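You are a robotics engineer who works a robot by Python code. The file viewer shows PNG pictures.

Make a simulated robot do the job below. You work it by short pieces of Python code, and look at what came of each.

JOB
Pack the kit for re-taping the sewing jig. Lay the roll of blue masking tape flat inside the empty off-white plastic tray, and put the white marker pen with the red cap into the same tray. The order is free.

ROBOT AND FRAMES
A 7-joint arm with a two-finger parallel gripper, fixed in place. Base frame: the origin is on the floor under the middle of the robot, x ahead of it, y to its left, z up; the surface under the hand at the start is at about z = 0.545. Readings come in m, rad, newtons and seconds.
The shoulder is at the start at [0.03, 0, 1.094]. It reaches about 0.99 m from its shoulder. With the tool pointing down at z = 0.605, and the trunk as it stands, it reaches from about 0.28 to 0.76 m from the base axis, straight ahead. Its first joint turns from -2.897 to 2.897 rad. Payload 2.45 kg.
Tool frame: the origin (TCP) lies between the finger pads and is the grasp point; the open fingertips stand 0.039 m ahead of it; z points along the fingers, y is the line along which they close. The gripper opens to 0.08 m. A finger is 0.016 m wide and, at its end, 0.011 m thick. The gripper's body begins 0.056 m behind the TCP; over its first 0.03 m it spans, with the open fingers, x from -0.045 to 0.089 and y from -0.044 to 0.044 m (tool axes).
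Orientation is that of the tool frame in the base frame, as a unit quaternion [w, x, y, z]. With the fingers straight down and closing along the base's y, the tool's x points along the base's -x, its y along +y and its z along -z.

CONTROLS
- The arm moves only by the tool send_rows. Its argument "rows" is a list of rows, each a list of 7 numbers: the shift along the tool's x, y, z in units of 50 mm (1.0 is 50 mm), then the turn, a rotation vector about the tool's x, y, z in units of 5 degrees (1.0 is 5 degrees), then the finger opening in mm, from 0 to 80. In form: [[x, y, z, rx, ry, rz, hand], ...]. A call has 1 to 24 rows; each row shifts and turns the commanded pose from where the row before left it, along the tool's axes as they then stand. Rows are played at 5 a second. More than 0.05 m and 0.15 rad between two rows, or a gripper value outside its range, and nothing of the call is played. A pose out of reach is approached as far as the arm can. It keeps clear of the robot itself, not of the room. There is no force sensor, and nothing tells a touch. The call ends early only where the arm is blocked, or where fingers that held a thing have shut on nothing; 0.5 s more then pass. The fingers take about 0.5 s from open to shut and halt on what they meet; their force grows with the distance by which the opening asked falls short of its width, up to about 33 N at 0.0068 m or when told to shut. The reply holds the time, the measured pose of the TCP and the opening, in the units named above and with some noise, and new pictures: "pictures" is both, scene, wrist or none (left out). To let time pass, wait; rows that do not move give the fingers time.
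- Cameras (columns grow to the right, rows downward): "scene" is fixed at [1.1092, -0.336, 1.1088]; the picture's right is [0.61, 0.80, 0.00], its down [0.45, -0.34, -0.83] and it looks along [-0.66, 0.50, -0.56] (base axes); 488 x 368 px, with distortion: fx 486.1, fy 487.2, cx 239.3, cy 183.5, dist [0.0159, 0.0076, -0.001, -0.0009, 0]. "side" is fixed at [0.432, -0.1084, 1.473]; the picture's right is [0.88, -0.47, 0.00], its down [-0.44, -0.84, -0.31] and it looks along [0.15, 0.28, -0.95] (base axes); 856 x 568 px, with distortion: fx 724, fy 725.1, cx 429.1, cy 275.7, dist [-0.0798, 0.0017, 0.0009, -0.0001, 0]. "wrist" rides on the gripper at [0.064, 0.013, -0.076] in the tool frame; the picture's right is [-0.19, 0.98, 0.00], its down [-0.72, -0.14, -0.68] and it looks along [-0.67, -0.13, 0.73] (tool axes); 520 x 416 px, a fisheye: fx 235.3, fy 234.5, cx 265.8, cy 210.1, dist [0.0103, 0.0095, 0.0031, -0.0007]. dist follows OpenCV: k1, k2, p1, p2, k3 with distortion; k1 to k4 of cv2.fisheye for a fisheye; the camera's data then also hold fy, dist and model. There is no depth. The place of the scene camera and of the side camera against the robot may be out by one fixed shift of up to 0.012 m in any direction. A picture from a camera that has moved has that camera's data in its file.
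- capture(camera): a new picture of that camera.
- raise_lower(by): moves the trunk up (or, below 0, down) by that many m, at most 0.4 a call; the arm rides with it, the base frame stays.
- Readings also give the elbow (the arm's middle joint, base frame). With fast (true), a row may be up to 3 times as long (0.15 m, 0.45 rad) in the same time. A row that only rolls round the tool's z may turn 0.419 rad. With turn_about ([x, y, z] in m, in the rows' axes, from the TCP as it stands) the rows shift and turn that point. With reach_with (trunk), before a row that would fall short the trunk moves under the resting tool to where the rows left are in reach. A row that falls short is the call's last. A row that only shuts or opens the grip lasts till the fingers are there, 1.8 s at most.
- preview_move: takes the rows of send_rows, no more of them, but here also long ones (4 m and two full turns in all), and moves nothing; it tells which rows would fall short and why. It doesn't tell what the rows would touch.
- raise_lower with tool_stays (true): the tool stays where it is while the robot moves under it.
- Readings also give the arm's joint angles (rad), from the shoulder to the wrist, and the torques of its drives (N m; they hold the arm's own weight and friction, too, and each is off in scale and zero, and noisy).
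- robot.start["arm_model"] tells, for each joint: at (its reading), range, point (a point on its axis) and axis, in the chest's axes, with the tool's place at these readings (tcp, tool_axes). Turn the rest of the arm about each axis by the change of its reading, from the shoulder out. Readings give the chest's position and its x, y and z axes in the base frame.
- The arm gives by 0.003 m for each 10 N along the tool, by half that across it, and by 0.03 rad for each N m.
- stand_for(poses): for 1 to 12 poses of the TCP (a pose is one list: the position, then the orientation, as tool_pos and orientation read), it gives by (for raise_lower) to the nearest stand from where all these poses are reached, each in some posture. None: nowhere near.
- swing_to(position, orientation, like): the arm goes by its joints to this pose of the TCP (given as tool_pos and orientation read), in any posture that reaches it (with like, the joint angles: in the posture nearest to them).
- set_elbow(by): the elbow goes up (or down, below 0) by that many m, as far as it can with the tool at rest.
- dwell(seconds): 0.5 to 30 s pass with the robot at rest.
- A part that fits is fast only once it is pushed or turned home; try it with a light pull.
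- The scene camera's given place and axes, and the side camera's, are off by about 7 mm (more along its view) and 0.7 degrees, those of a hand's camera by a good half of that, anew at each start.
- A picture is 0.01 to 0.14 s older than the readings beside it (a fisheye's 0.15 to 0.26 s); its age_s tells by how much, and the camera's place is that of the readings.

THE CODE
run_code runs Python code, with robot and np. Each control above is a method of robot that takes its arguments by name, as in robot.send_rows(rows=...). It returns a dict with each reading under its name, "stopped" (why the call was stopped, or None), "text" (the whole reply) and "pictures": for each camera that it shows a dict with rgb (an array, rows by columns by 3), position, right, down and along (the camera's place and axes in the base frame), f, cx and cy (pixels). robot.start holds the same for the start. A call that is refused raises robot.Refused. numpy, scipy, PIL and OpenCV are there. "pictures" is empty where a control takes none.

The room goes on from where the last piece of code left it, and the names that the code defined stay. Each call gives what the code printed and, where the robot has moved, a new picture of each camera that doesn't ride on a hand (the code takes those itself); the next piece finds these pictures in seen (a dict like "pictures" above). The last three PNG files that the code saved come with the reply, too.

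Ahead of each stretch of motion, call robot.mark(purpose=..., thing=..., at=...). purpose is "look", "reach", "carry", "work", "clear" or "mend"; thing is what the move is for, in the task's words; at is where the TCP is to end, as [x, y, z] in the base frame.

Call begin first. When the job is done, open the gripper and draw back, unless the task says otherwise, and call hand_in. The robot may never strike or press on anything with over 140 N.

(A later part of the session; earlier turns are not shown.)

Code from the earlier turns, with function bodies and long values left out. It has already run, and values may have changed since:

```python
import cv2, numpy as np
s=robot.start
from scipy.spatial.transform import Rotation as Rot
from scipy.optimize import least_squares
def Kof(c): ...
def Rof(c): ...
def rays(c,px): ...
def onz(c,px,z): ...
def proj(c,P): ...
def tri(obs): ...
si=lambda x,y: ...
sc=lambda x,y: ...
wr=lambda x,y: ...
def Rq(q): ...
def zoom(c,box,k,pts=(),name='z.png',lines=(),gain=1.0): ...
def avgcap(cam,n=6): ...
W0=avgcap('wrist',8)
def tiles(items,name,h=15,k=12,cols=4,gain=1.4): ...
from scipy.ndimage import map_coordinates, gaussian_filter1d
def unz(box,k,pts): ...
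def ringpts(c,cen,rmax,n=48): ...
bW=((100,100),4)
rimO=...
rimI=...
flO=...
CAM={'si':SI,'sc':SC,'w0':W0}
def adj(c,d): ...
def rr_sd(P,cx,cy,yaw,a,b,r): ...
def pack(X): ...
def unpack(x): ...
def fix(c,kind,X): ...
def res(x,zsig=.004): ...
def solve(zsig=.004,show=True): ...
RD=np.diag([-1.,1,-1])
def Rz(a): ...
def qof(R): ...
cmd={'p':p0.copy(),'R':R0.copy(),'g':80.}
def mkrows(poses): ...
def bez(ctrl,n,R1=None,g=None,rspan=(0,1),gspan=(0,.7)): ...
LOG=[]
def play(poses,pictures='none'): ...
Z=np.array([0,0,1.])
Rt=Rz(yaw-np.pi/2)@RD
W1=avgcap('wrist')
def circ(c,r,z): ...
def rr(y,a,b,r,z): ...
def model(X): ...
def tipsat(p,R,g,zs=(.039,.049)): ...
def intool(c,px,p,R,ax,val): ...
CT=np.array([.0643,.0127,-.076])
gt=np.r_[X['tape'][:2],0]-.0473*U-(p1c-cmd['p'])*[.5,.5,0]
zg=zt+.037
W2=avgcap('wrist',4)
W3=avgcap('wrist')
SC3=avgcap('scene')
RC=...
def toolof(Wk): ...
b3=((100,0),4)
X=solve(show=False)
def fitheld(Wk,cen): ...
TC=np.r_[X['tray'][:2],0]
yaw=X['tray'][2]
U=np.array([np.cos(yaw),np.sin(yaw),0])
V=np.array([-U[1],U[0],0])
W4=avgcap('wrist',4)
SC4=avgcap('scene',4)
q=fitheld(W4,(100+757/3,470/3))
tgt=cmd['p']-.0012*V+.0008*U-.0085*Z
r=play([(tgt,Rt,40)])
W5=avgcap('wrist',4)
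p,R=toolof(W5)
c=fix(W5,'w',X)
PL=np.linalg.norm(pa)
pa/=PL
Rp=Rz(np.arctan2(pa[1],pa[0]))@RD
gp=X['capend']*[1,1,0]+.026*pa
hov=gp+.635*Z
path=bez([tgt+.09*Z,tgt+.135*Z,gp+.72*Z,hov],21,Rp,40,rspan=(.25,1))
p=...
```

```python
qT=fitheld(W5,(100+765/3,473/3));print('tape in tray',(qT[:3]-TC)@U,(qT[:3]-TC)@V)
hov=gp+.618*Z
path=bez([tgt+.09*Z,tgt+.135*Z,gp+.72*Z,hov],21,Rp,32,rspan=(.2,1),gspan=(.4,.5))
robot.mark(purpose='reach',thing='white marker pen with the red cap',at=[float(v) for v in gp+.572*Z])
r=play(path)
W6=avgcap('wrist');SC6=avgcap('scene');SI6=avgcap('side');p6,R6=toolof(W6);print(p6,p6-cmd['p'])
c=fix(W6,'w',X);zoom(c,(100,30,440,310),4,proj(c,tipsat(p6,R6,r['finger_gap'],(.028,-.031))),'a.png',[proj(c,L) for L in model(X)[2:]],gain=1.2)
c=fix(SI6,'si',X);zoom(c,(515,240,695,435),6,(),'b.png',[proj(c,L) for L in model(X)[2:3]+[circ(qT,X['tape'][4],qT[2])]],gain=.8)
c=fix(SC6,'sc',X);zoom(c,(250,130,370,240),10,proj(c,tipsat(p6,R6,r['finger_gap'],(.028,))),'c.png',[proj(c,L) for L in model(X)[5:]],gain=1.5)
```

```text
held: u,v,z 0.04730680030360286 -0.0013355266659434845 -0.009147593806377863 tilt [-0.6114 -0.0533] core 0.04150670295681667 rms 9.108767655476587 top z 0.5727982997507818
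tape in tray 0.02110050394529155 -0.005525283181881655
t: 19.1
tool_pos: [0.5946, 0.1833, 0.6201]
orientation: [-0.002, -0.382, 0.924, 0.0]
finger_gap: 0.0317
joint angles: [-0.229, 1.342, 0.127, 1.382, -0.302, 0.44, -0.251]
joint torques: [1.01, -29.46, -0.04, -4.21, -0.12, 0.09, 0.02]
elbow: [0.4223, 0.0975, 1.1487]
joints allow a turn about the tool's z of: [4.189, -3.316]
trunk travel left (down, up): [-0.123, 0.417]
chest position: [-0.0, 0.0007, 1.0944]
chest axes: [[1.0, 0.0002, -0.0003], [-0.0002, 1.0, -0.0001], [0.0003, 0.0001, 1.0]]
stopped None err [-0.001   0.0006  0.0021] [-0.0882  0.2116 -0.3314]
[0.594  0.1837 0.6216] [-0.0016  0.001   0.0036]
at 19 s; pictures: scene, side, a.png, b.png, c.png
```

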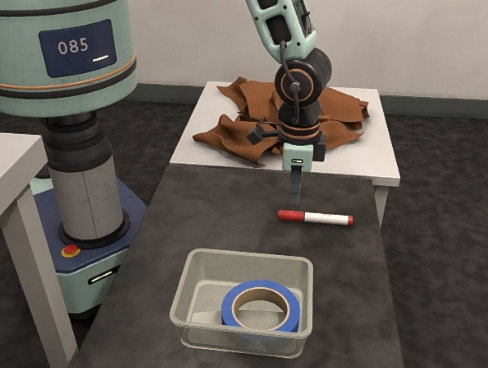

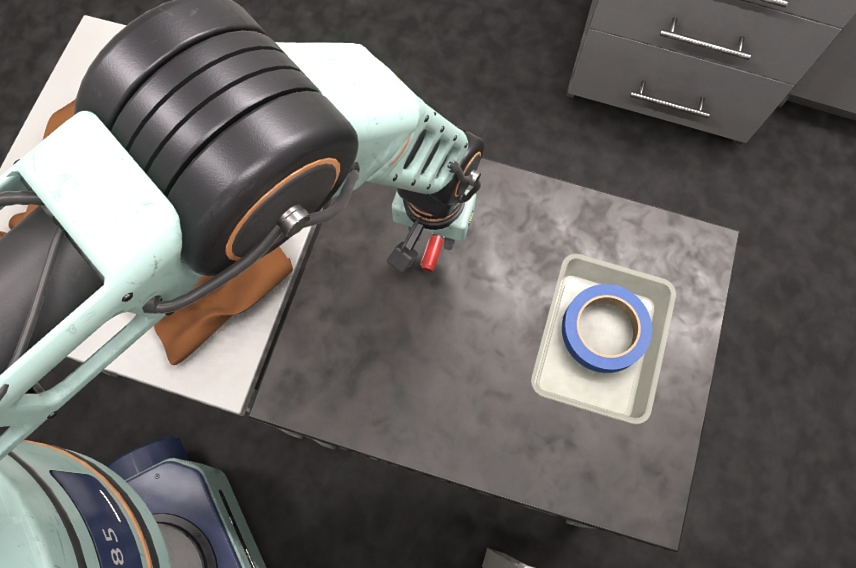

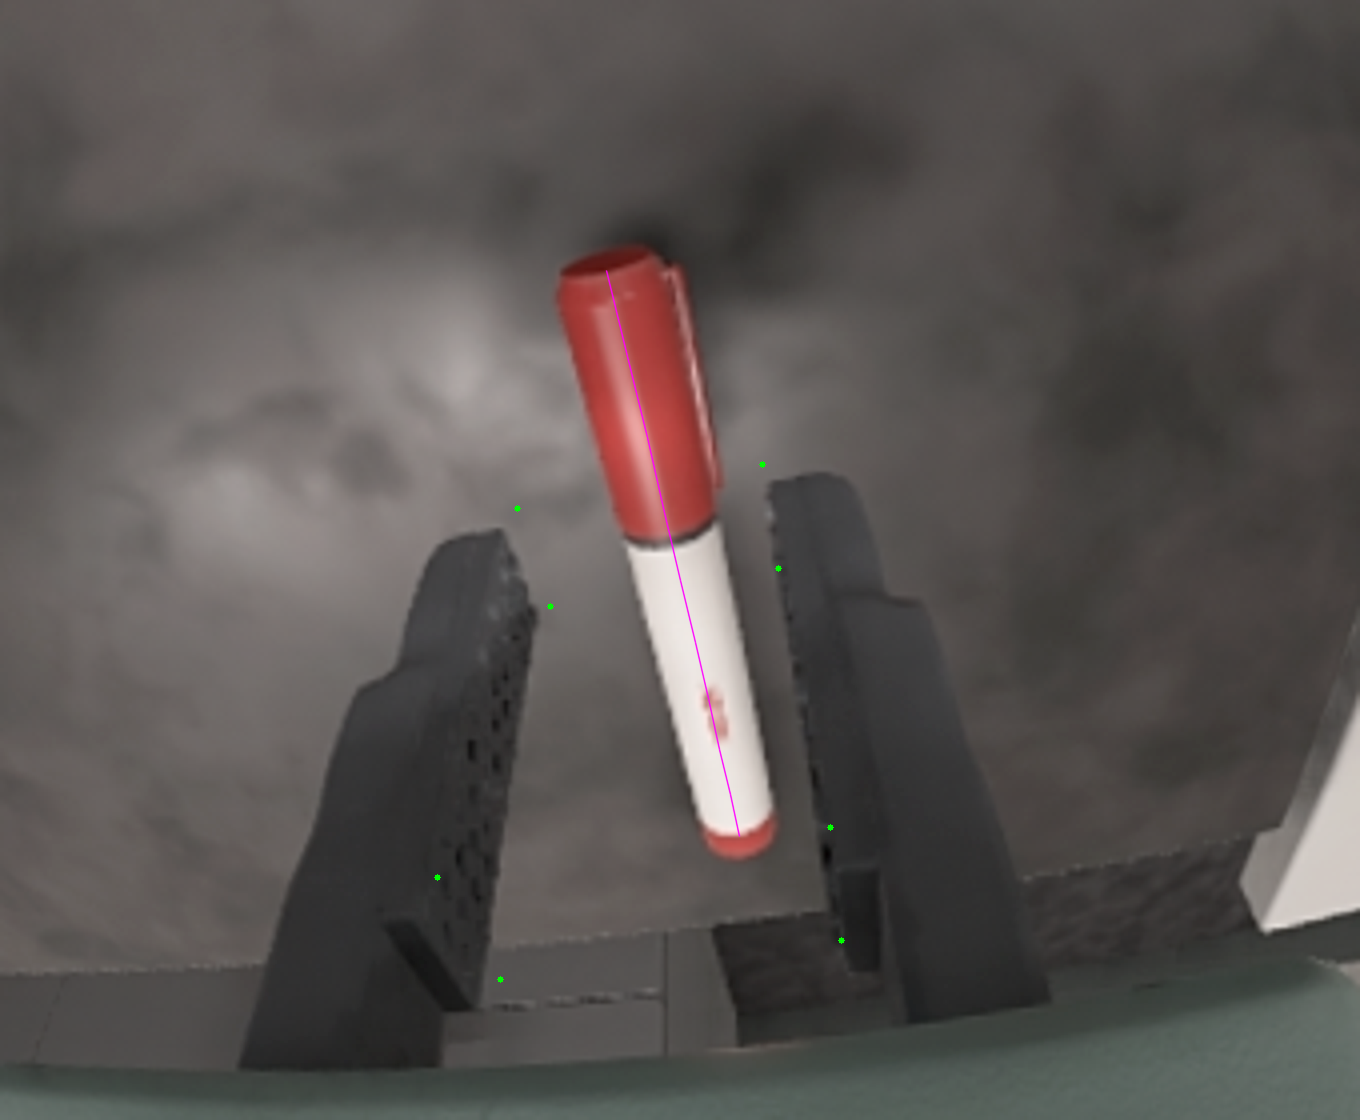

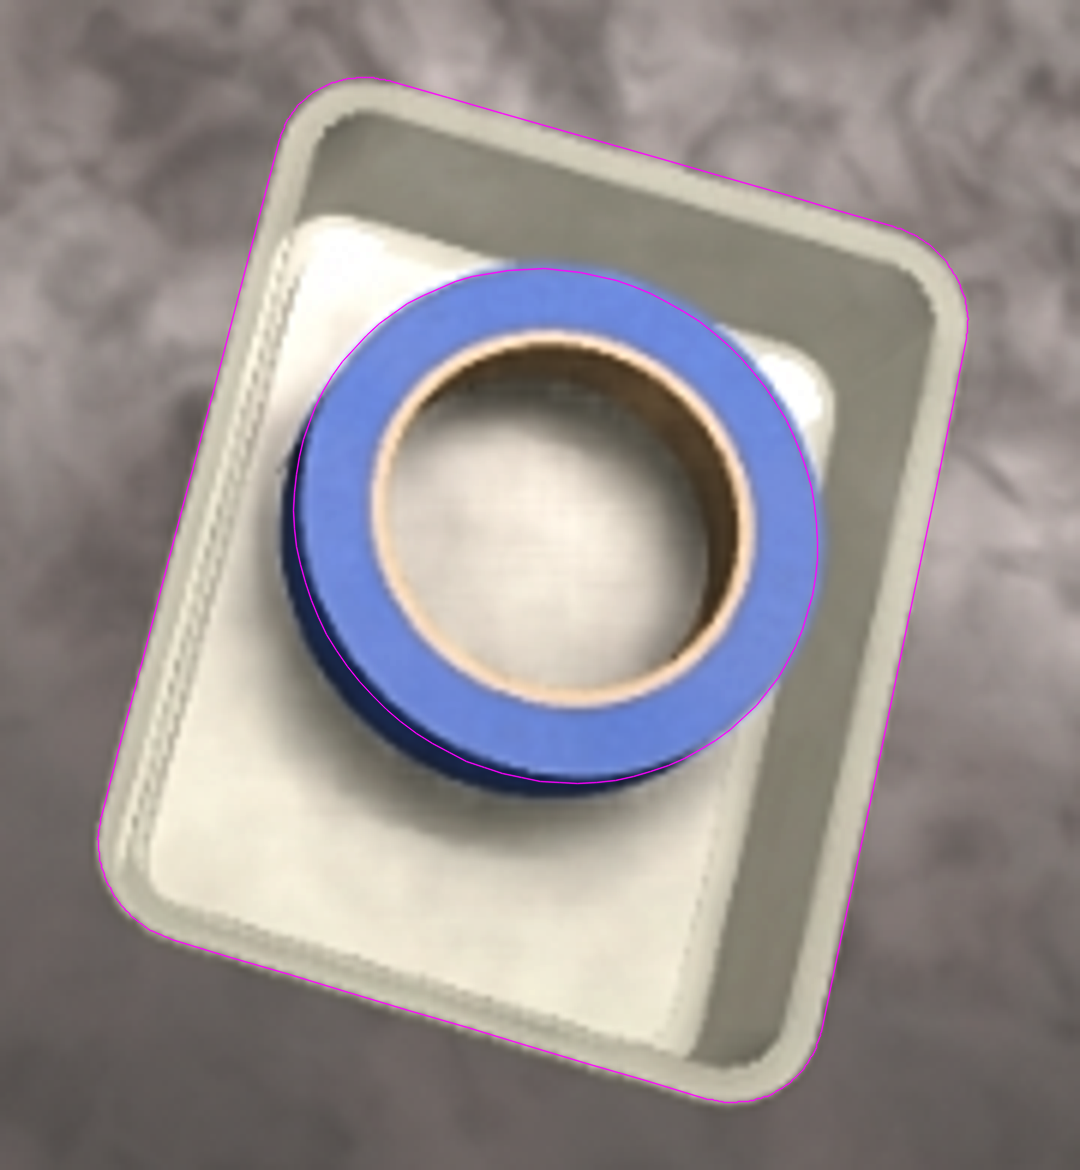

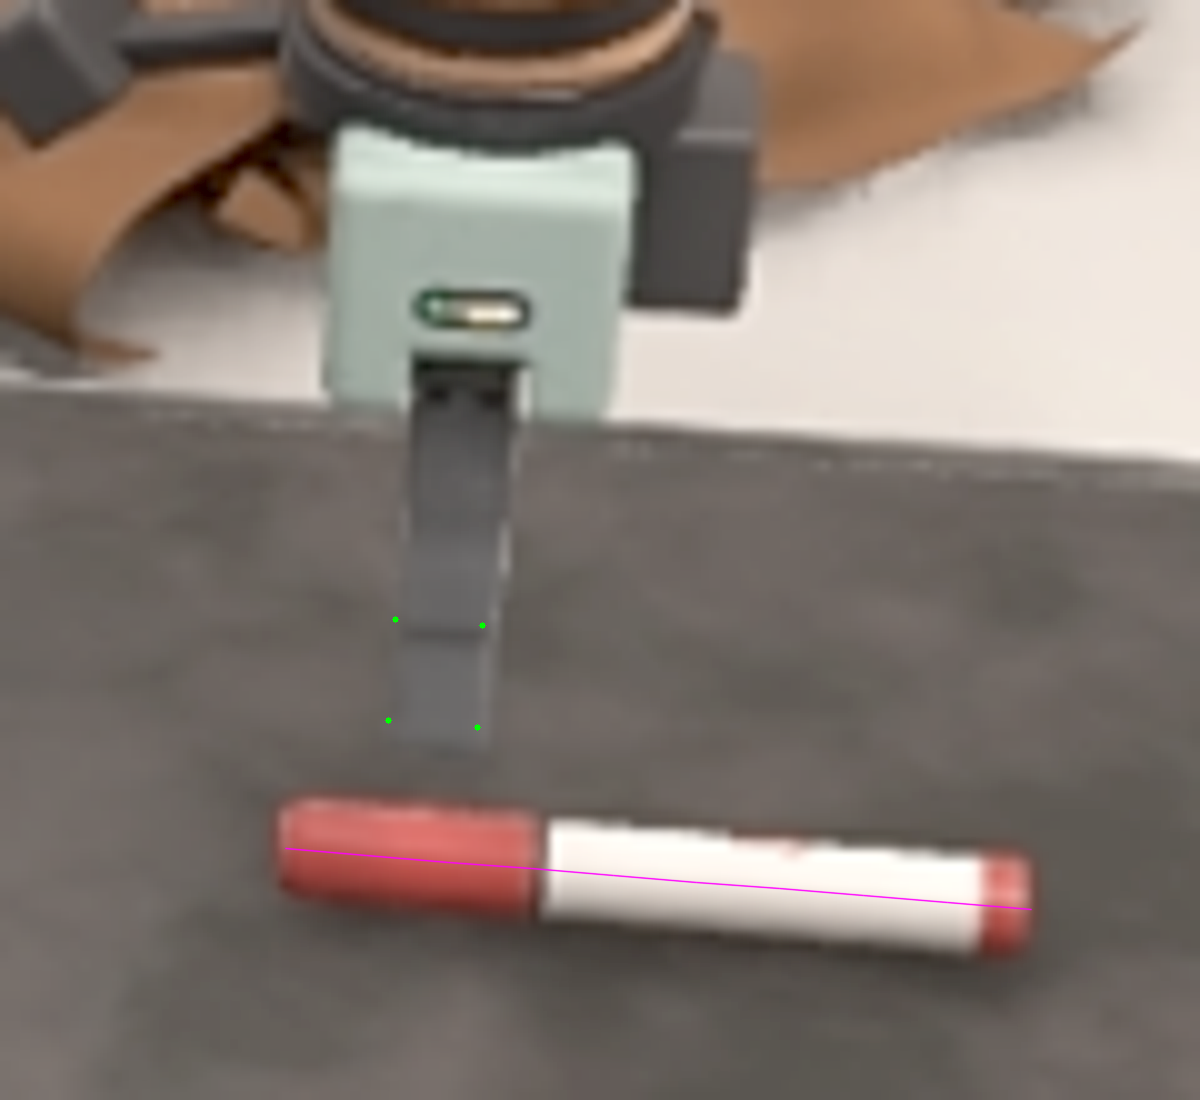

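```python
b6=((100,30),4);c6=fix(W6,'w',X)
print('32mm',[intool(c6,unz(*b6,[q]),p6,R6,0,x) for q,x in[((768,482),.008),((503,528),.008),((538,615),-.008),((412,922),.008),((478,1008),-.008),((843,870),.008)]])
c2=fix(W2,'w',X);p2,R2=toolof(W2);c3=fix(W3,'w',X);p3,R3=toolof(W3)
print('18.8mm',[intool(c3,unz(*b3,[q]),p3,R3,0,x) for q,x in[((722,625),.008),((548,660),.008),((482,1077),.008),((750,1053),.008),((800,635),.008),((830,757),.008),((866,765),.008),((935,1100),.008)]])
c0=fix(W0,'w',X);pp,RR=toolof(W0)
print('open',[intool(c0,unz(*bW,[q]),pp,RR,0,x) for q,x in[((934,128),.008),((362,229),.008),((399,305),-.008),((228,533),.008),((1085,410),.008)]])
for z in(.5513,.553):
  print(z)
  for nm,a,b in[('cap',(562,320),(676,297)),('cap+clip',(585,410),(705,385)),('cap2',(618,525),(716,505)),('barrel',(630,555),(724,535)),('barrel2',(698,815),(774,800)),('ends',(608,260),(740,836))]:
    A=onz(c6,unz(*b6,[a,b]),z);print(nm,np.linalg.norm(A[0]-A[1]),R6.T@(A.mean(0)-p6))
cs=fix(SI6,'si',X);cc,oo=ringpts(SI6,unz((515,240),6,[(563,520)])[0],52)
cs2=fix(SC6,'sc',X)
P=onz(cs,cc,.570);f=least_squares(lambda q:np.linalg.norm(P[:,:2]-q[:2],axis=1)-q[2],[.74,-.02,.04]).x
TP=np.r_[f[:2],0];print('tape',(TP-TC)@U,(TP-TC)@V,f[2])
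```

```text
32mm [array([0.008 , 0.0161, 0.0231]), array([ 0.008 , -0.0171,  0.0235]), array([-0.008 , -0.0173,  0.0264]), array([ 0.008 , -0.0174, -0.0353]), array([-0.008 , -0.0178, -0.0341]), array([ 0.008 ,  0.0163, -0.0353])]
18.8mm [array([0.008 , 0.0103, 0.0194]), array([ 0.008 , -0.0107,  0.0184]), array([ 0.008 , -0.0109, -0.0393]), array([ 0.008 ,  0.0091, -0.0397]), array([0.008 , 0.0189, 0.0143]), array([ 0.008 ,  0.0189, -0.0082]), array([ 0.008 ,  0.022 , -0.0102]), array([ 0.008 ,  0.0212, -0.0456])]
open [array([0.008 , 0.0401, 0.037 ]), array([ 0.008 , -0.0407,  0.038 ]), array([-0.008 , -0.0417,  0.0415]), array([ 0.008 , -0.0405, -0.0202]), array([ 0.008 ,  0.0397, -0.0204])]
0.5513
cap 0.018581659966262466 [ 0.0185 -0.0015  0.0703]
cap+clip 0.020556502679789014 [ 0.0021 -0.0007  0.0703]
cap2 0.018095043360681542 [-0.0213 -0.0016  0.0702]
barrel 0.017776820195963498 [-0.028  -0.001   0.0702]
barrel2 0.018339857994471343 [-0.1014 -0.0009  0.0701]
ends 0.1387174106608461 [-0.0426 -0.0014  0.0702]
0.553
cap 0.01836748696480733 [ 0.019  -0.0014  0.0686]
cap+clip 0.02031956755739707 [ 0.0028 -0.0006  0.0686]
cap2 0.017886479122876407 [-0.0203 -0.0014  0.0685]
barrel 0.01757192381186165 [-0.0269 -0.0009  0.0685]
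barrel2 0.01812847201280615 [-0.0995 -0.0007  0.0684]
ends 0.13711854789781766 [-0.0414 -0.0012  0.0685]
tape 0.04145703391666243 -0.010719826308616688 0.028020417759111196
at 19 s; pictures: none, as the robot has not moved
```

```python
TP=onz(cs,unz((515,240),6,[(563,519)]),.571)*[1,1,0];print('tape',(TP-TC)@U,(TP-TC)@V)
g=cmd['p']+Rp@[.002,-.0004,0];g[2]=.5645
robot.mark(purpose='reach',thing='white marker pen with the red cap',at=[float(v) for v in g])
path=bez([np.r_[g[:2],.6],g],6,Rp,28.5,gspan=(0,.1))
path+=[(g,Rp,0)]
r=play(path)
W7=avgcap('wrist',4);SC7=avgcap('scene',4);p7,R7=toolof(W7);print(p7,p7-cmd['p'])
c=fix(W7,'w',X);zoom(c,(100,30,440,310),4,(),'a.png',[proj(c,L) for L in model(X)[5:]],gain=1.2)
c=fix(SC7,'sc',X);zoom(c,(250,150,370,240),10,(),'c.png',[proj(c,L) for L in model(X)[5:]],gain=1.5)
```

```text
tape 0.022540564923978226 -0.007210030147383684
t: 21.8
tool_pos: [0.5921, 0.1802, 0.5666]
orientation: [-0.002, -0.382, 0.924, 0.0]
finger_gap: 0.02
joint angles: [-0.23, 1.468, 0.122, 1.276, -0.307, 0.421, -0.26]
joint torques: [0.98, -29.71, 0.64, -2.74, -0.12, 0.13, -0.08]
elbow: [0.4271, 0.0984, 1.0982]
joints allow a turn about the tool's z of: [4.189, -3.316]
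trunk travel left (down, up): [-0.123, 0.417]
chest position: [-0.0, 0.0007, 1.0944]
chest axes: [[1.0, 0.0002, -0.0004], [-0.0002, 1.0, -0.0001], [0.0004, 0.0001, 1.0]]
stopped None err [-0.0024 -0.0008  0.0021] [-0.0882  0.2116 -0.3314]
[0.5931 0.1803 0.5676] [-0.0014 -0.0007  0.0031]
at 22 s; pictures: scene, side, a.png, c.png
```

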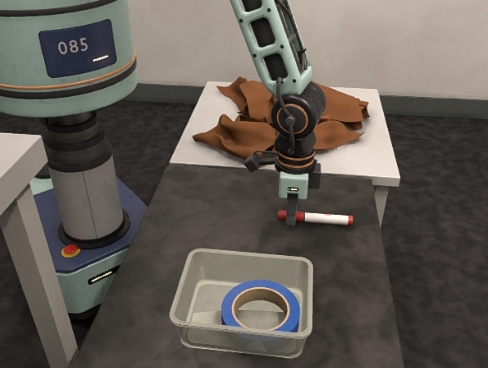

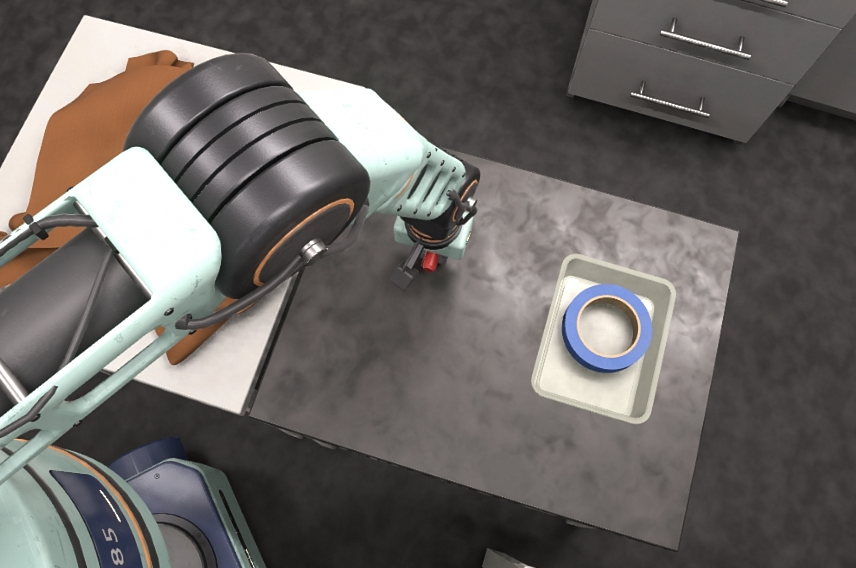

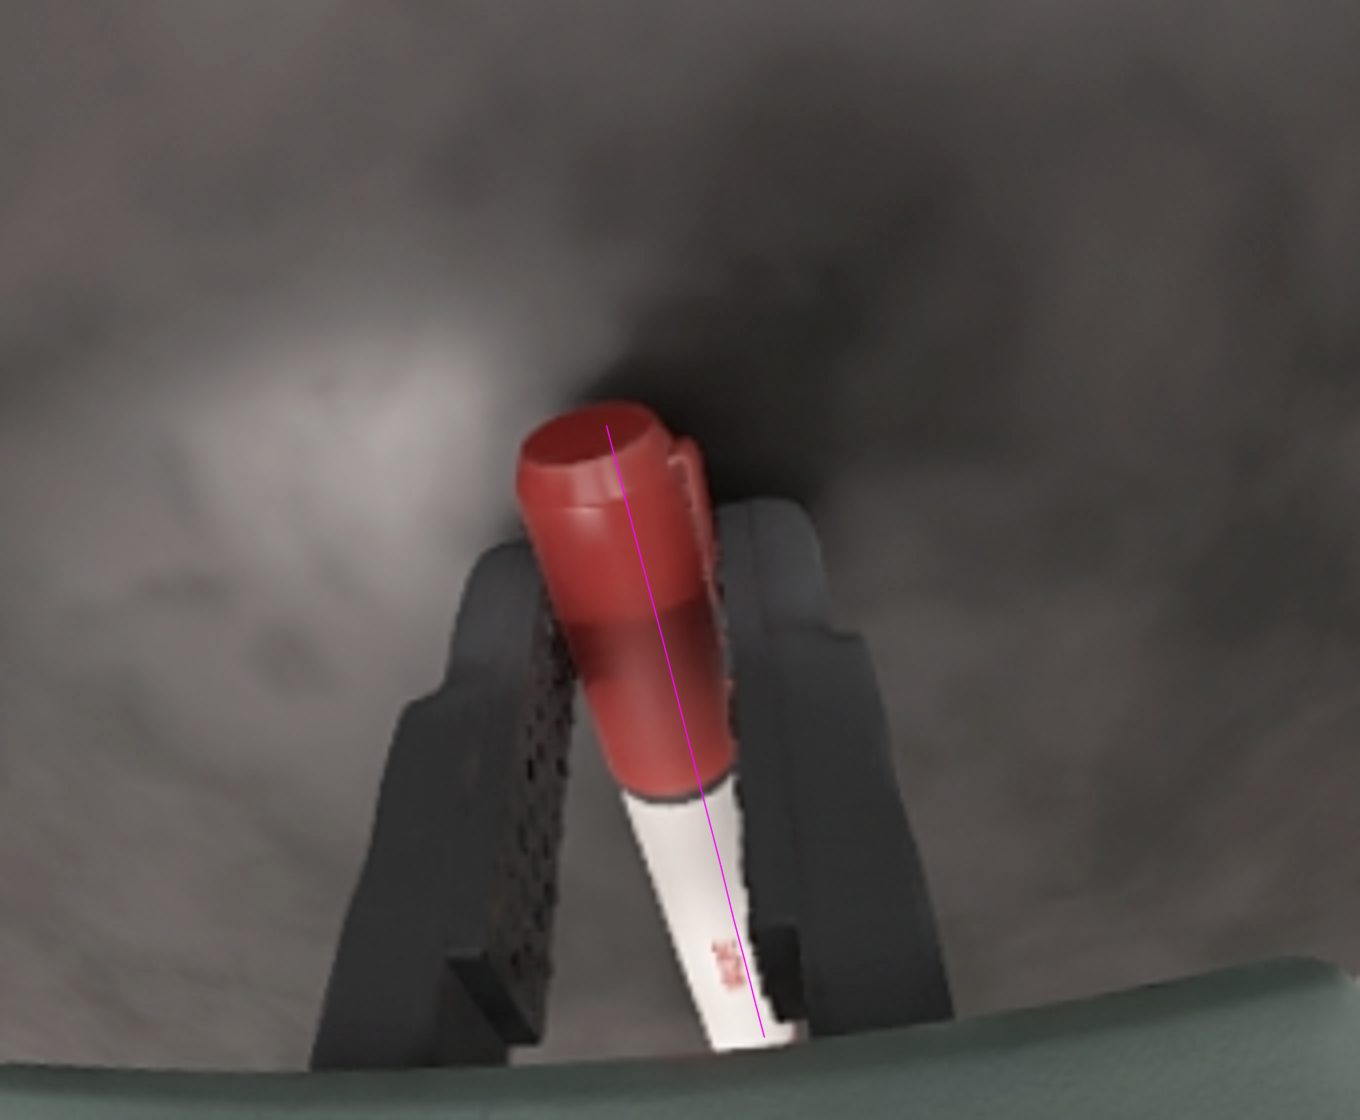

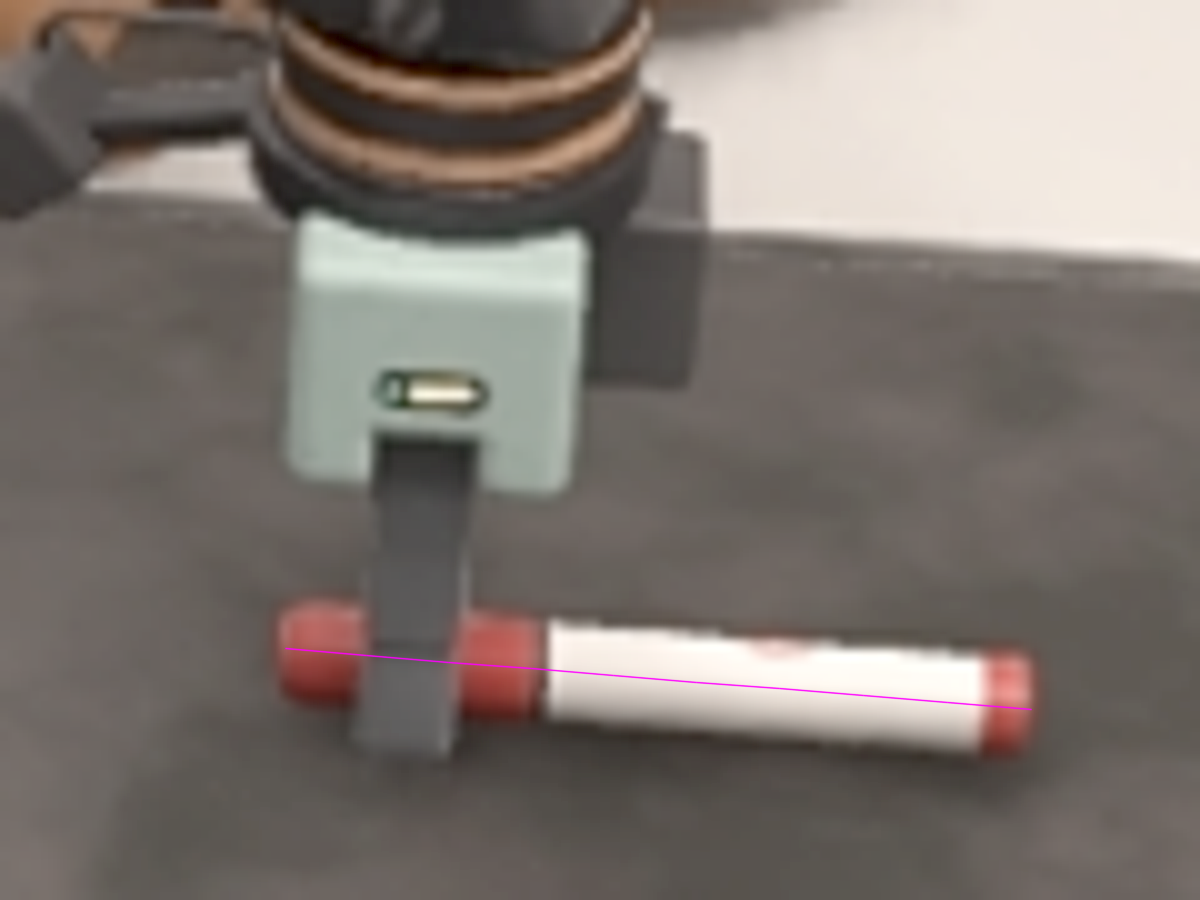

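```python
from scipy.optimize import minimize
c7=fix(W7,'w',X)
print([intool(c7,unz(*b6,[q]),p7,R7,2,.0148) for q in[(590,433),(680,780),(755,1035)]])
ZF=.5455;ZR=.6042;TT=.571
def cyl(x0,x1,r,n): return np.array([(x,-.0012+r*np.cos(a),.0148+r*np.sin(a)) for x in np.linspace(x0,x1,n) for a in np.linspace(0,2*np.pi,36,endpoint=False)])
PEN=np.vstack([cyl(.024,-.024,.0093,16),cyl(-.024,-.114,.0088,46)])
FIN=np.array([(x,sg*y,z) for x in(-.008,0,.008) for sg in(-1,1) for y,z in[(.013,.022),(.022,.022),(.023,.017),(.023,-.008),(.026,-.008),(.026,-.03),(.026,-.045)]])
BOD=np.array([(x,y,-.056) for x in np.linspace(-.045,.025,15) for y in np.linspace(-.044,.044,19)])
def clear(P):
    h=np.clip((P[:,2]-ZF)/(ZR-ZF),0,1)
    wall=-(rr_sd(P,*X['tray'][:3],*X['fO'])*(1-h)+h*rr_sd(P,*X['tray'][:3],*X['rI']))
    a=np.linalg.norm(P[:,:2]-TP[:2],axis=1)-.0565;b=P[:,2]-TT
    tape=np.hypot(np.maximum(a,0),np.maximum(b,0))+np.minimum(np.maximum(a,b),0)
    return np.array([wall.min(),(P[:,2]-ZF).min(),tape.min()])
def pose(q,roll):
    R=Rz(yaw+q[3]/10)@RD@Rot.from_euler('y',-q[4]/10).as_matrix()@Rot.from_euler('x',-roll).as_matrix()
    return TC+(q[0]*U+q[1]*V+q[2]*Z)/100,R
SOL={}
for roll in(0,8,15,22):
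    ro=np.radians(roll)
    def con(q):
        p,R=pose(q,ro)
        return 100*np.r_[clear(p+PEN[:36]@R.T)-[.003,.0005,0],clear(p+PEN[36:]@R.T)[2]-.0005,clear(p+PEN[-36:]@R.T)[0]-.0015,clear(p+FIN@R.T)-[.0015,.001,.002]]
    def obj(q): p,R=pose(q,ro);return 100*(p+R@[-.043,-.0012,.0148])[2]
    so=minimize(obj,[-5.5,3.5,57.8,1.5,3.],constraints={'type':'ineq','fun':con},method='SLSQP');q=so.x;p,R=pose(q,ro);SOL[roll]=(p,R)
    e=p+np.array([[.024,-.0012,.0148],[-.114,-.0012,.0148]])@R.T
    print(roll,so.success,q[:3],np.degrees(q[3:]/10),'com h',obj(q)-ZF*100,'top-rim',(p+PEN@R.T)[:,2].max()-ZR,'body-rim',(p+BOD@R.T)[:,2].min()-ZR,'ends',(e-TC)@U,(e-TC)@V,con(q),'z.V',R[:,2]@V)
```

```text
[array([ 0.0223, -0.0019,  0.0148]), array([-0.0321, -0.0023,  0.0148]), array([-0.1106, -0.0012,  0.0148])]
0 True [-6.1012  3.8764 57.9741] [ 9.7296 14.6549] com h 3.0801213667711593 top-rim -0.0014223393485492952 body-rim 0.02339414890963487 ends [-0.08    0.0516] [0.0343 0.0569] [ 0.      0.4353  4.9068  0.     -0.     -0.      0.9933  1.3305] z.V 0.042756053216979166
8 True [-5.9934  3.7627 57.6397] [ 9.4101 18.1645] com h 3.021810989136412 top-rim 0.0020084086750581376 body-rim 0.011276688907079446 ends [-0.078   0.0513] [0.0355 0.057 ] [ 0.1351 -0.      4.7388 -0.     -0.     -0.      0.3794  1.196 ] z.V 0.18777456271472298
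15 True [-5.6564  3.5153 57.671 ] [ 8.6357 20.2818] com h 3.241496515116282 top-rim 0.006549254290569073 body-rim 0.0039003767562154623 ends [-0.0742  0.0538] [0.0352 0.0546] [0.4916 0.     4.3648 0.     0.2479 0.0745 0.2163 0.8469] z.V 0.3061596817650758
22 True [-6.0351  3.4484 57.6224] [ 9.1788 17.1846] com h 2.988968798355117 top-rim 0.0005687481636271752 body-rim -0.001504298674908533 ends [-0.0796  0.0506] [0.0359 0.0569] [ 0.      0.0715  4.9062  0.     -0.      0.     -0.      1.3573] z.V 0.4135074474094902
at 22 s; pictures: none, as the robot has not moved
```

```python
qq=np.array([-5.95,3.87,57.87,np.radians(9.7)*10,np.radians(16)*10]);pT,RT=pose(qq,0)
def report(p,R):
    e=p+np.array([[.024,-.0012,.0148],[-.114,-.0012,.0148]])@R.T
    print('tcp uv',round((p-TC)@U,4),round((p-TC)@V,4),round(p[2],4),'[wall,floor,tape] cap',clear(p+PEN[:36]@R.T),'pen',clear(p+PEN@R.T),'fingers',clear(p+FIN@R.T),'ends',(e-TC)@U,(e-TC)@V)
report(pT,RT)
hov=pT-.003*V+.052*Z
g=cmd['p'].copy()
path=bez([g+.13*Z,hov+.075*Z,hov],16,RT,0,rspan=(.2,.9))
for p,R,_ in path:
    P=p+np.vstack([PEN,FIN])@R.T;print(round(((P-TC)@V).min()-.075,3),round(P[:,2].min()-ZR,3),end=' | ')
t=robot.preview_move(rows=mkrows(path+[(pT,RT,0)]))['text'];print(t);assert 'every row' in t
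robot.mark(purpose='carry',thing='white marker pen with the red cap',at=[float(v) for v in pT])
r=play(path)
W8=avgcap('wrist');SC8=avgcap('scene');p8,R8=toolof(W8);print(p8,p8-cmd['p'],np.degrees(Rot.from_matrix(R8@RT.T).as_rotvec()));report(p8,R8)
AX=np.linspace([.024,-.0012,.0148],[-.114,-.0012,.0148],12)
c=fix(W8,'w',X);zoom(c,(30,0,480,320),3,(),'a.png',[proj(c,L) for L in model(X)[2:5]+[p8+AX@R8.T,pT+AX@RT.T,circ(TP,.0565,TT)]],gain=1.0)
c=fix(SC8,'sc',X);zoom(c,(160,180,330,368),7,(),'b.png',[proj(c,L) for L in model(X)[2:3]+[p8+AX@R8.T,pT+AX@RT.T,circ(TP,.0565,TT)]],gain=1.2)
```

```text
tcp uv -0.0595 0.0387 0.5787 [wall,floor,tape] cap [0.0048 0.0034 0.0471] pen [0.0017 0.0034 0.0002] fingers [0.0016 0.0098 0.0135] ends [-0.078   0.0527] [0.0343 0.0567]
0.139 -0.06 | 0.139 -0.05 | 0.136 -0.035 | 0.129 -0.017 | 0.116 0.002 | 0.098 0.019 | 0.076 0.031 | 0.051 0.04 | 0.026 0.044 | 0.001 0.045 | -0.023 0.041 | -0.043 0.034 | -0.058 0.023 | -0.066 0.01 | -0.068 0.0 | -0.068 -0.003 | every row is in reach
t: 25.7
tool_pos: [0.6538, -0.0457, 0.6318]
orientation: [0.124, -0.454, 0.88, 0.065]
finger_gap: 0.02
joint angles: [0.442, 1.398, 0.438, 1.37, -0.468, 0.358, -0.894]
joint torques: [-0.01, -28.98, 3.62, -2.43, -0.04, -0.25, 0.04]
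elbow: [0.4042, -0.1592, 1.1275]
joints allow a turn about the tool's z of: [5.061, -2.618]
trunk travel left (down, up): [-0.123, 0.417]
chest position: [0.0003, 0.0006, 1.0944]
chest axes: [[1.0, -0.0002, -0.0007], [0.0002, 1.0, 0.0], [0.0007, 0.0, 1.0]]
stopped None err [-0.003   0.0012  0.0011] [ 0.1372  0.0299 -0.3415]
[ 0.6546 -0.0471  0.6333] [-0.0022 -0.0002  0.0026] [ 0.2746 -0.0139 -0.1976]
tcp uv -0.0612 0.0371 0.6333 [wall,floor,tape] cap [0.005  0.0579 0.0595] pen [0.0041 0.0579 0.048 ] fingers [0.0013 0.0644 0.0457] ends [-0.0797  0.051 ] [0.0329 0.0546]
at 26 s; pictures: scene, side, a.png, b.png
```

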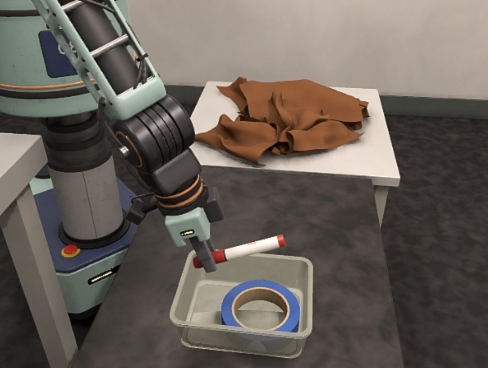

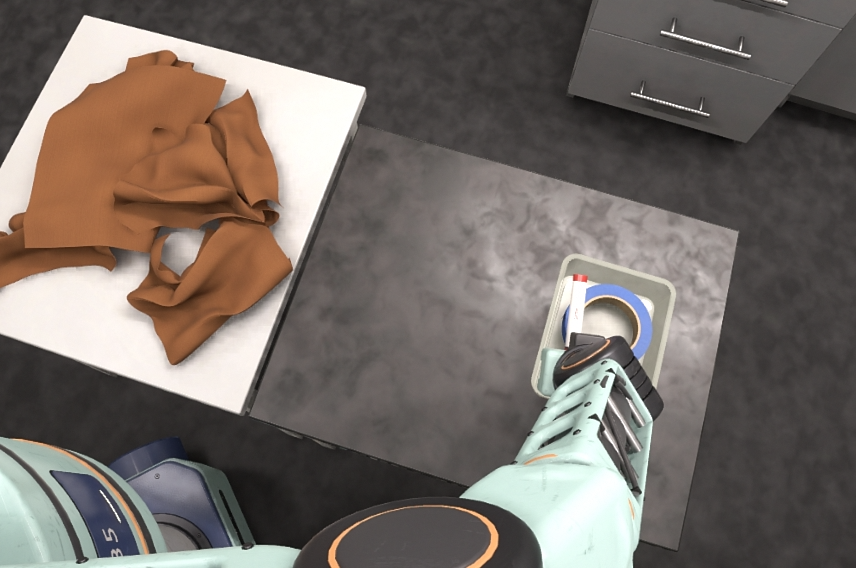

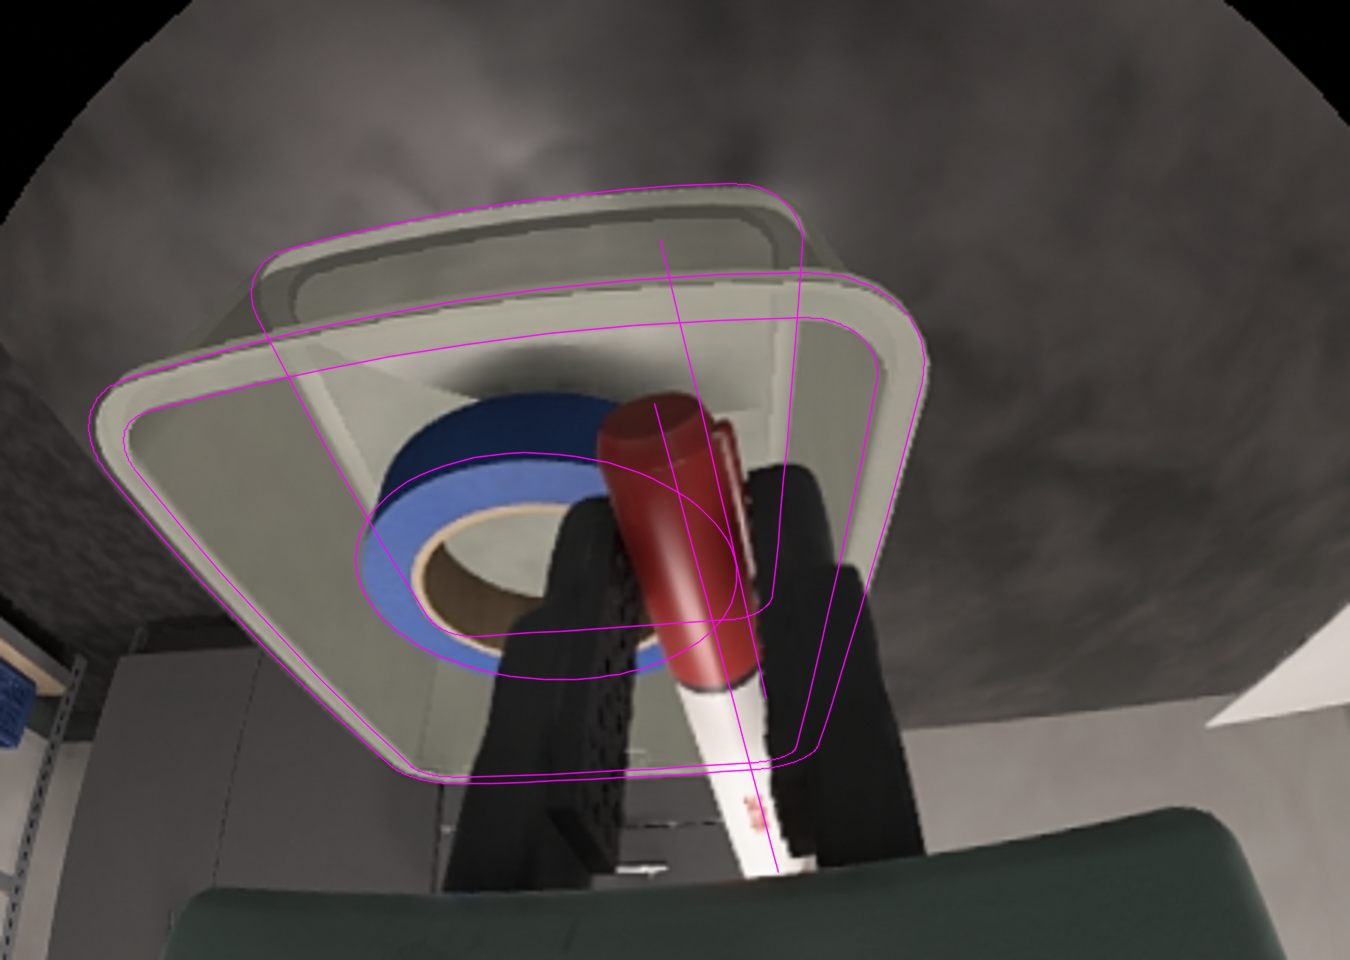

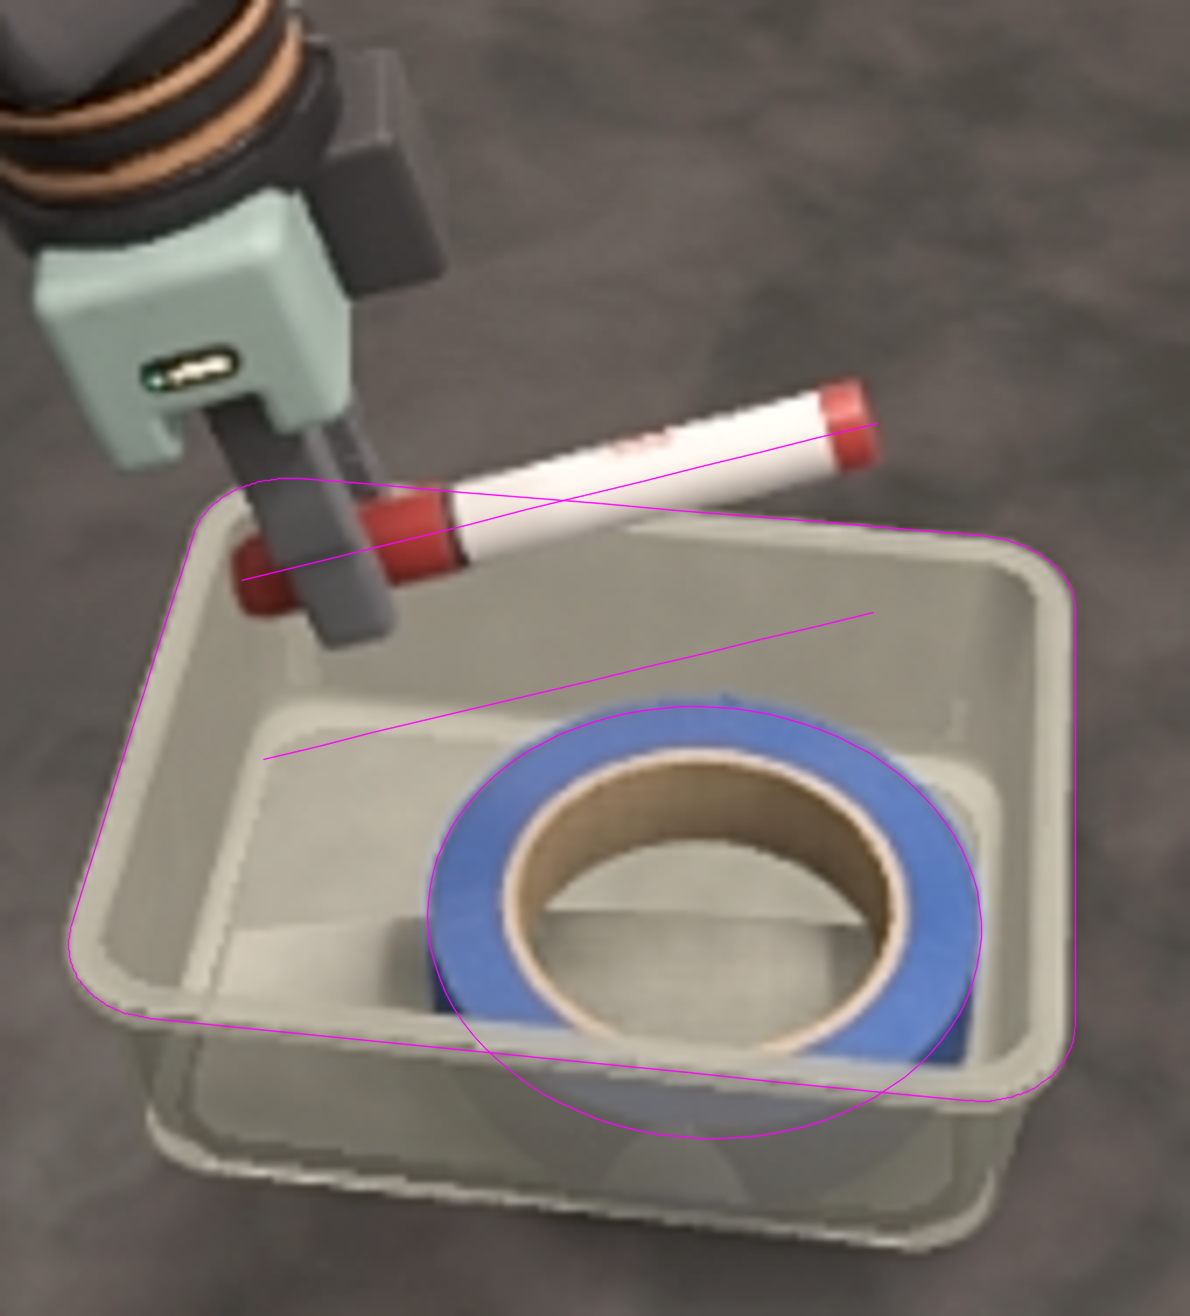

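```python
tgt=cmd['p']+(pT+.0015*Z+.0005*V+.0005*U-p8)
path=bez([np.r_[tgt[:2],.61],tgt],7)
r=play(path)
W9=avgcap('wrist',4);SC9=avgcap('scene',4);SI9=avgcap('side',4);p9,R9=toolof(W9);print(p9,p9-cmd['p']);report(p9,R9)
c=fix(W9,'w',X);zoom(c,(30,0,480,320),3,(),'a.png',[proj(c,L) for L in model(X)[2:5]+[p9+AX@R9.T]],gain=1.2)
c=fix(SC9,'sc',X);zoom(c,(160,180,330,368),7,(),'b.png',[proj(c,L) for L in model(X)[2:3]+[p9+AX@R9.T]],gain=1.2)
c=fix(SI9,'si',X);zoom(c,(515,240,695,435),6,(),'c.png',[proj(c,L) for L in model(X)[2:3]],gain=.8)
```

```text
t: 27.4
tool_pos: [0.6544, -0.0432, 0.579]
orientation: [0.124, -0.454, 0.88, 0.065]
finger_gap: 0.02
joint angles: [0.422, 1.518, 0.433, 1.258, -0.476, 0.346, -0.918]
joint torques: [1.45, -28.83, 3.33, -3.88, -0.07, -0.39, 0.02]
elbow: [0.4075, -0.1538, 1.082]
joints allow a turn about the tool's z of: [5.061, -2.443]
trunk travel left (down, up): [-0.123, 0.417]
chest position: [-0.0, 0.0006, 1.0944]
chest axes: [[1.0, -0.0001, -0.0004], [0.0001, 1.0, 0.0], [0.0004, 0.0, 1.0]]
stopped None err [-0.0025  0.0006  0.0014] [ 0.1372  0.0299 -0.3415]
[ 0.6546 -0.0426  0.5804] [-0.0023  0.0012  0.0028]
tcp uv -0.058 0.0403 0.5804 [wall,floor,tape] cap [0.0064 0.005  0.0462] pen [0.0006 0.005  0.0019] fingers [0.0001 0.0115 0.0127] ends [-0.0765  0.0542] [0.036  0.0578]
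at 27 s; pictures: scene, side, a.png, b.png, c.png
```

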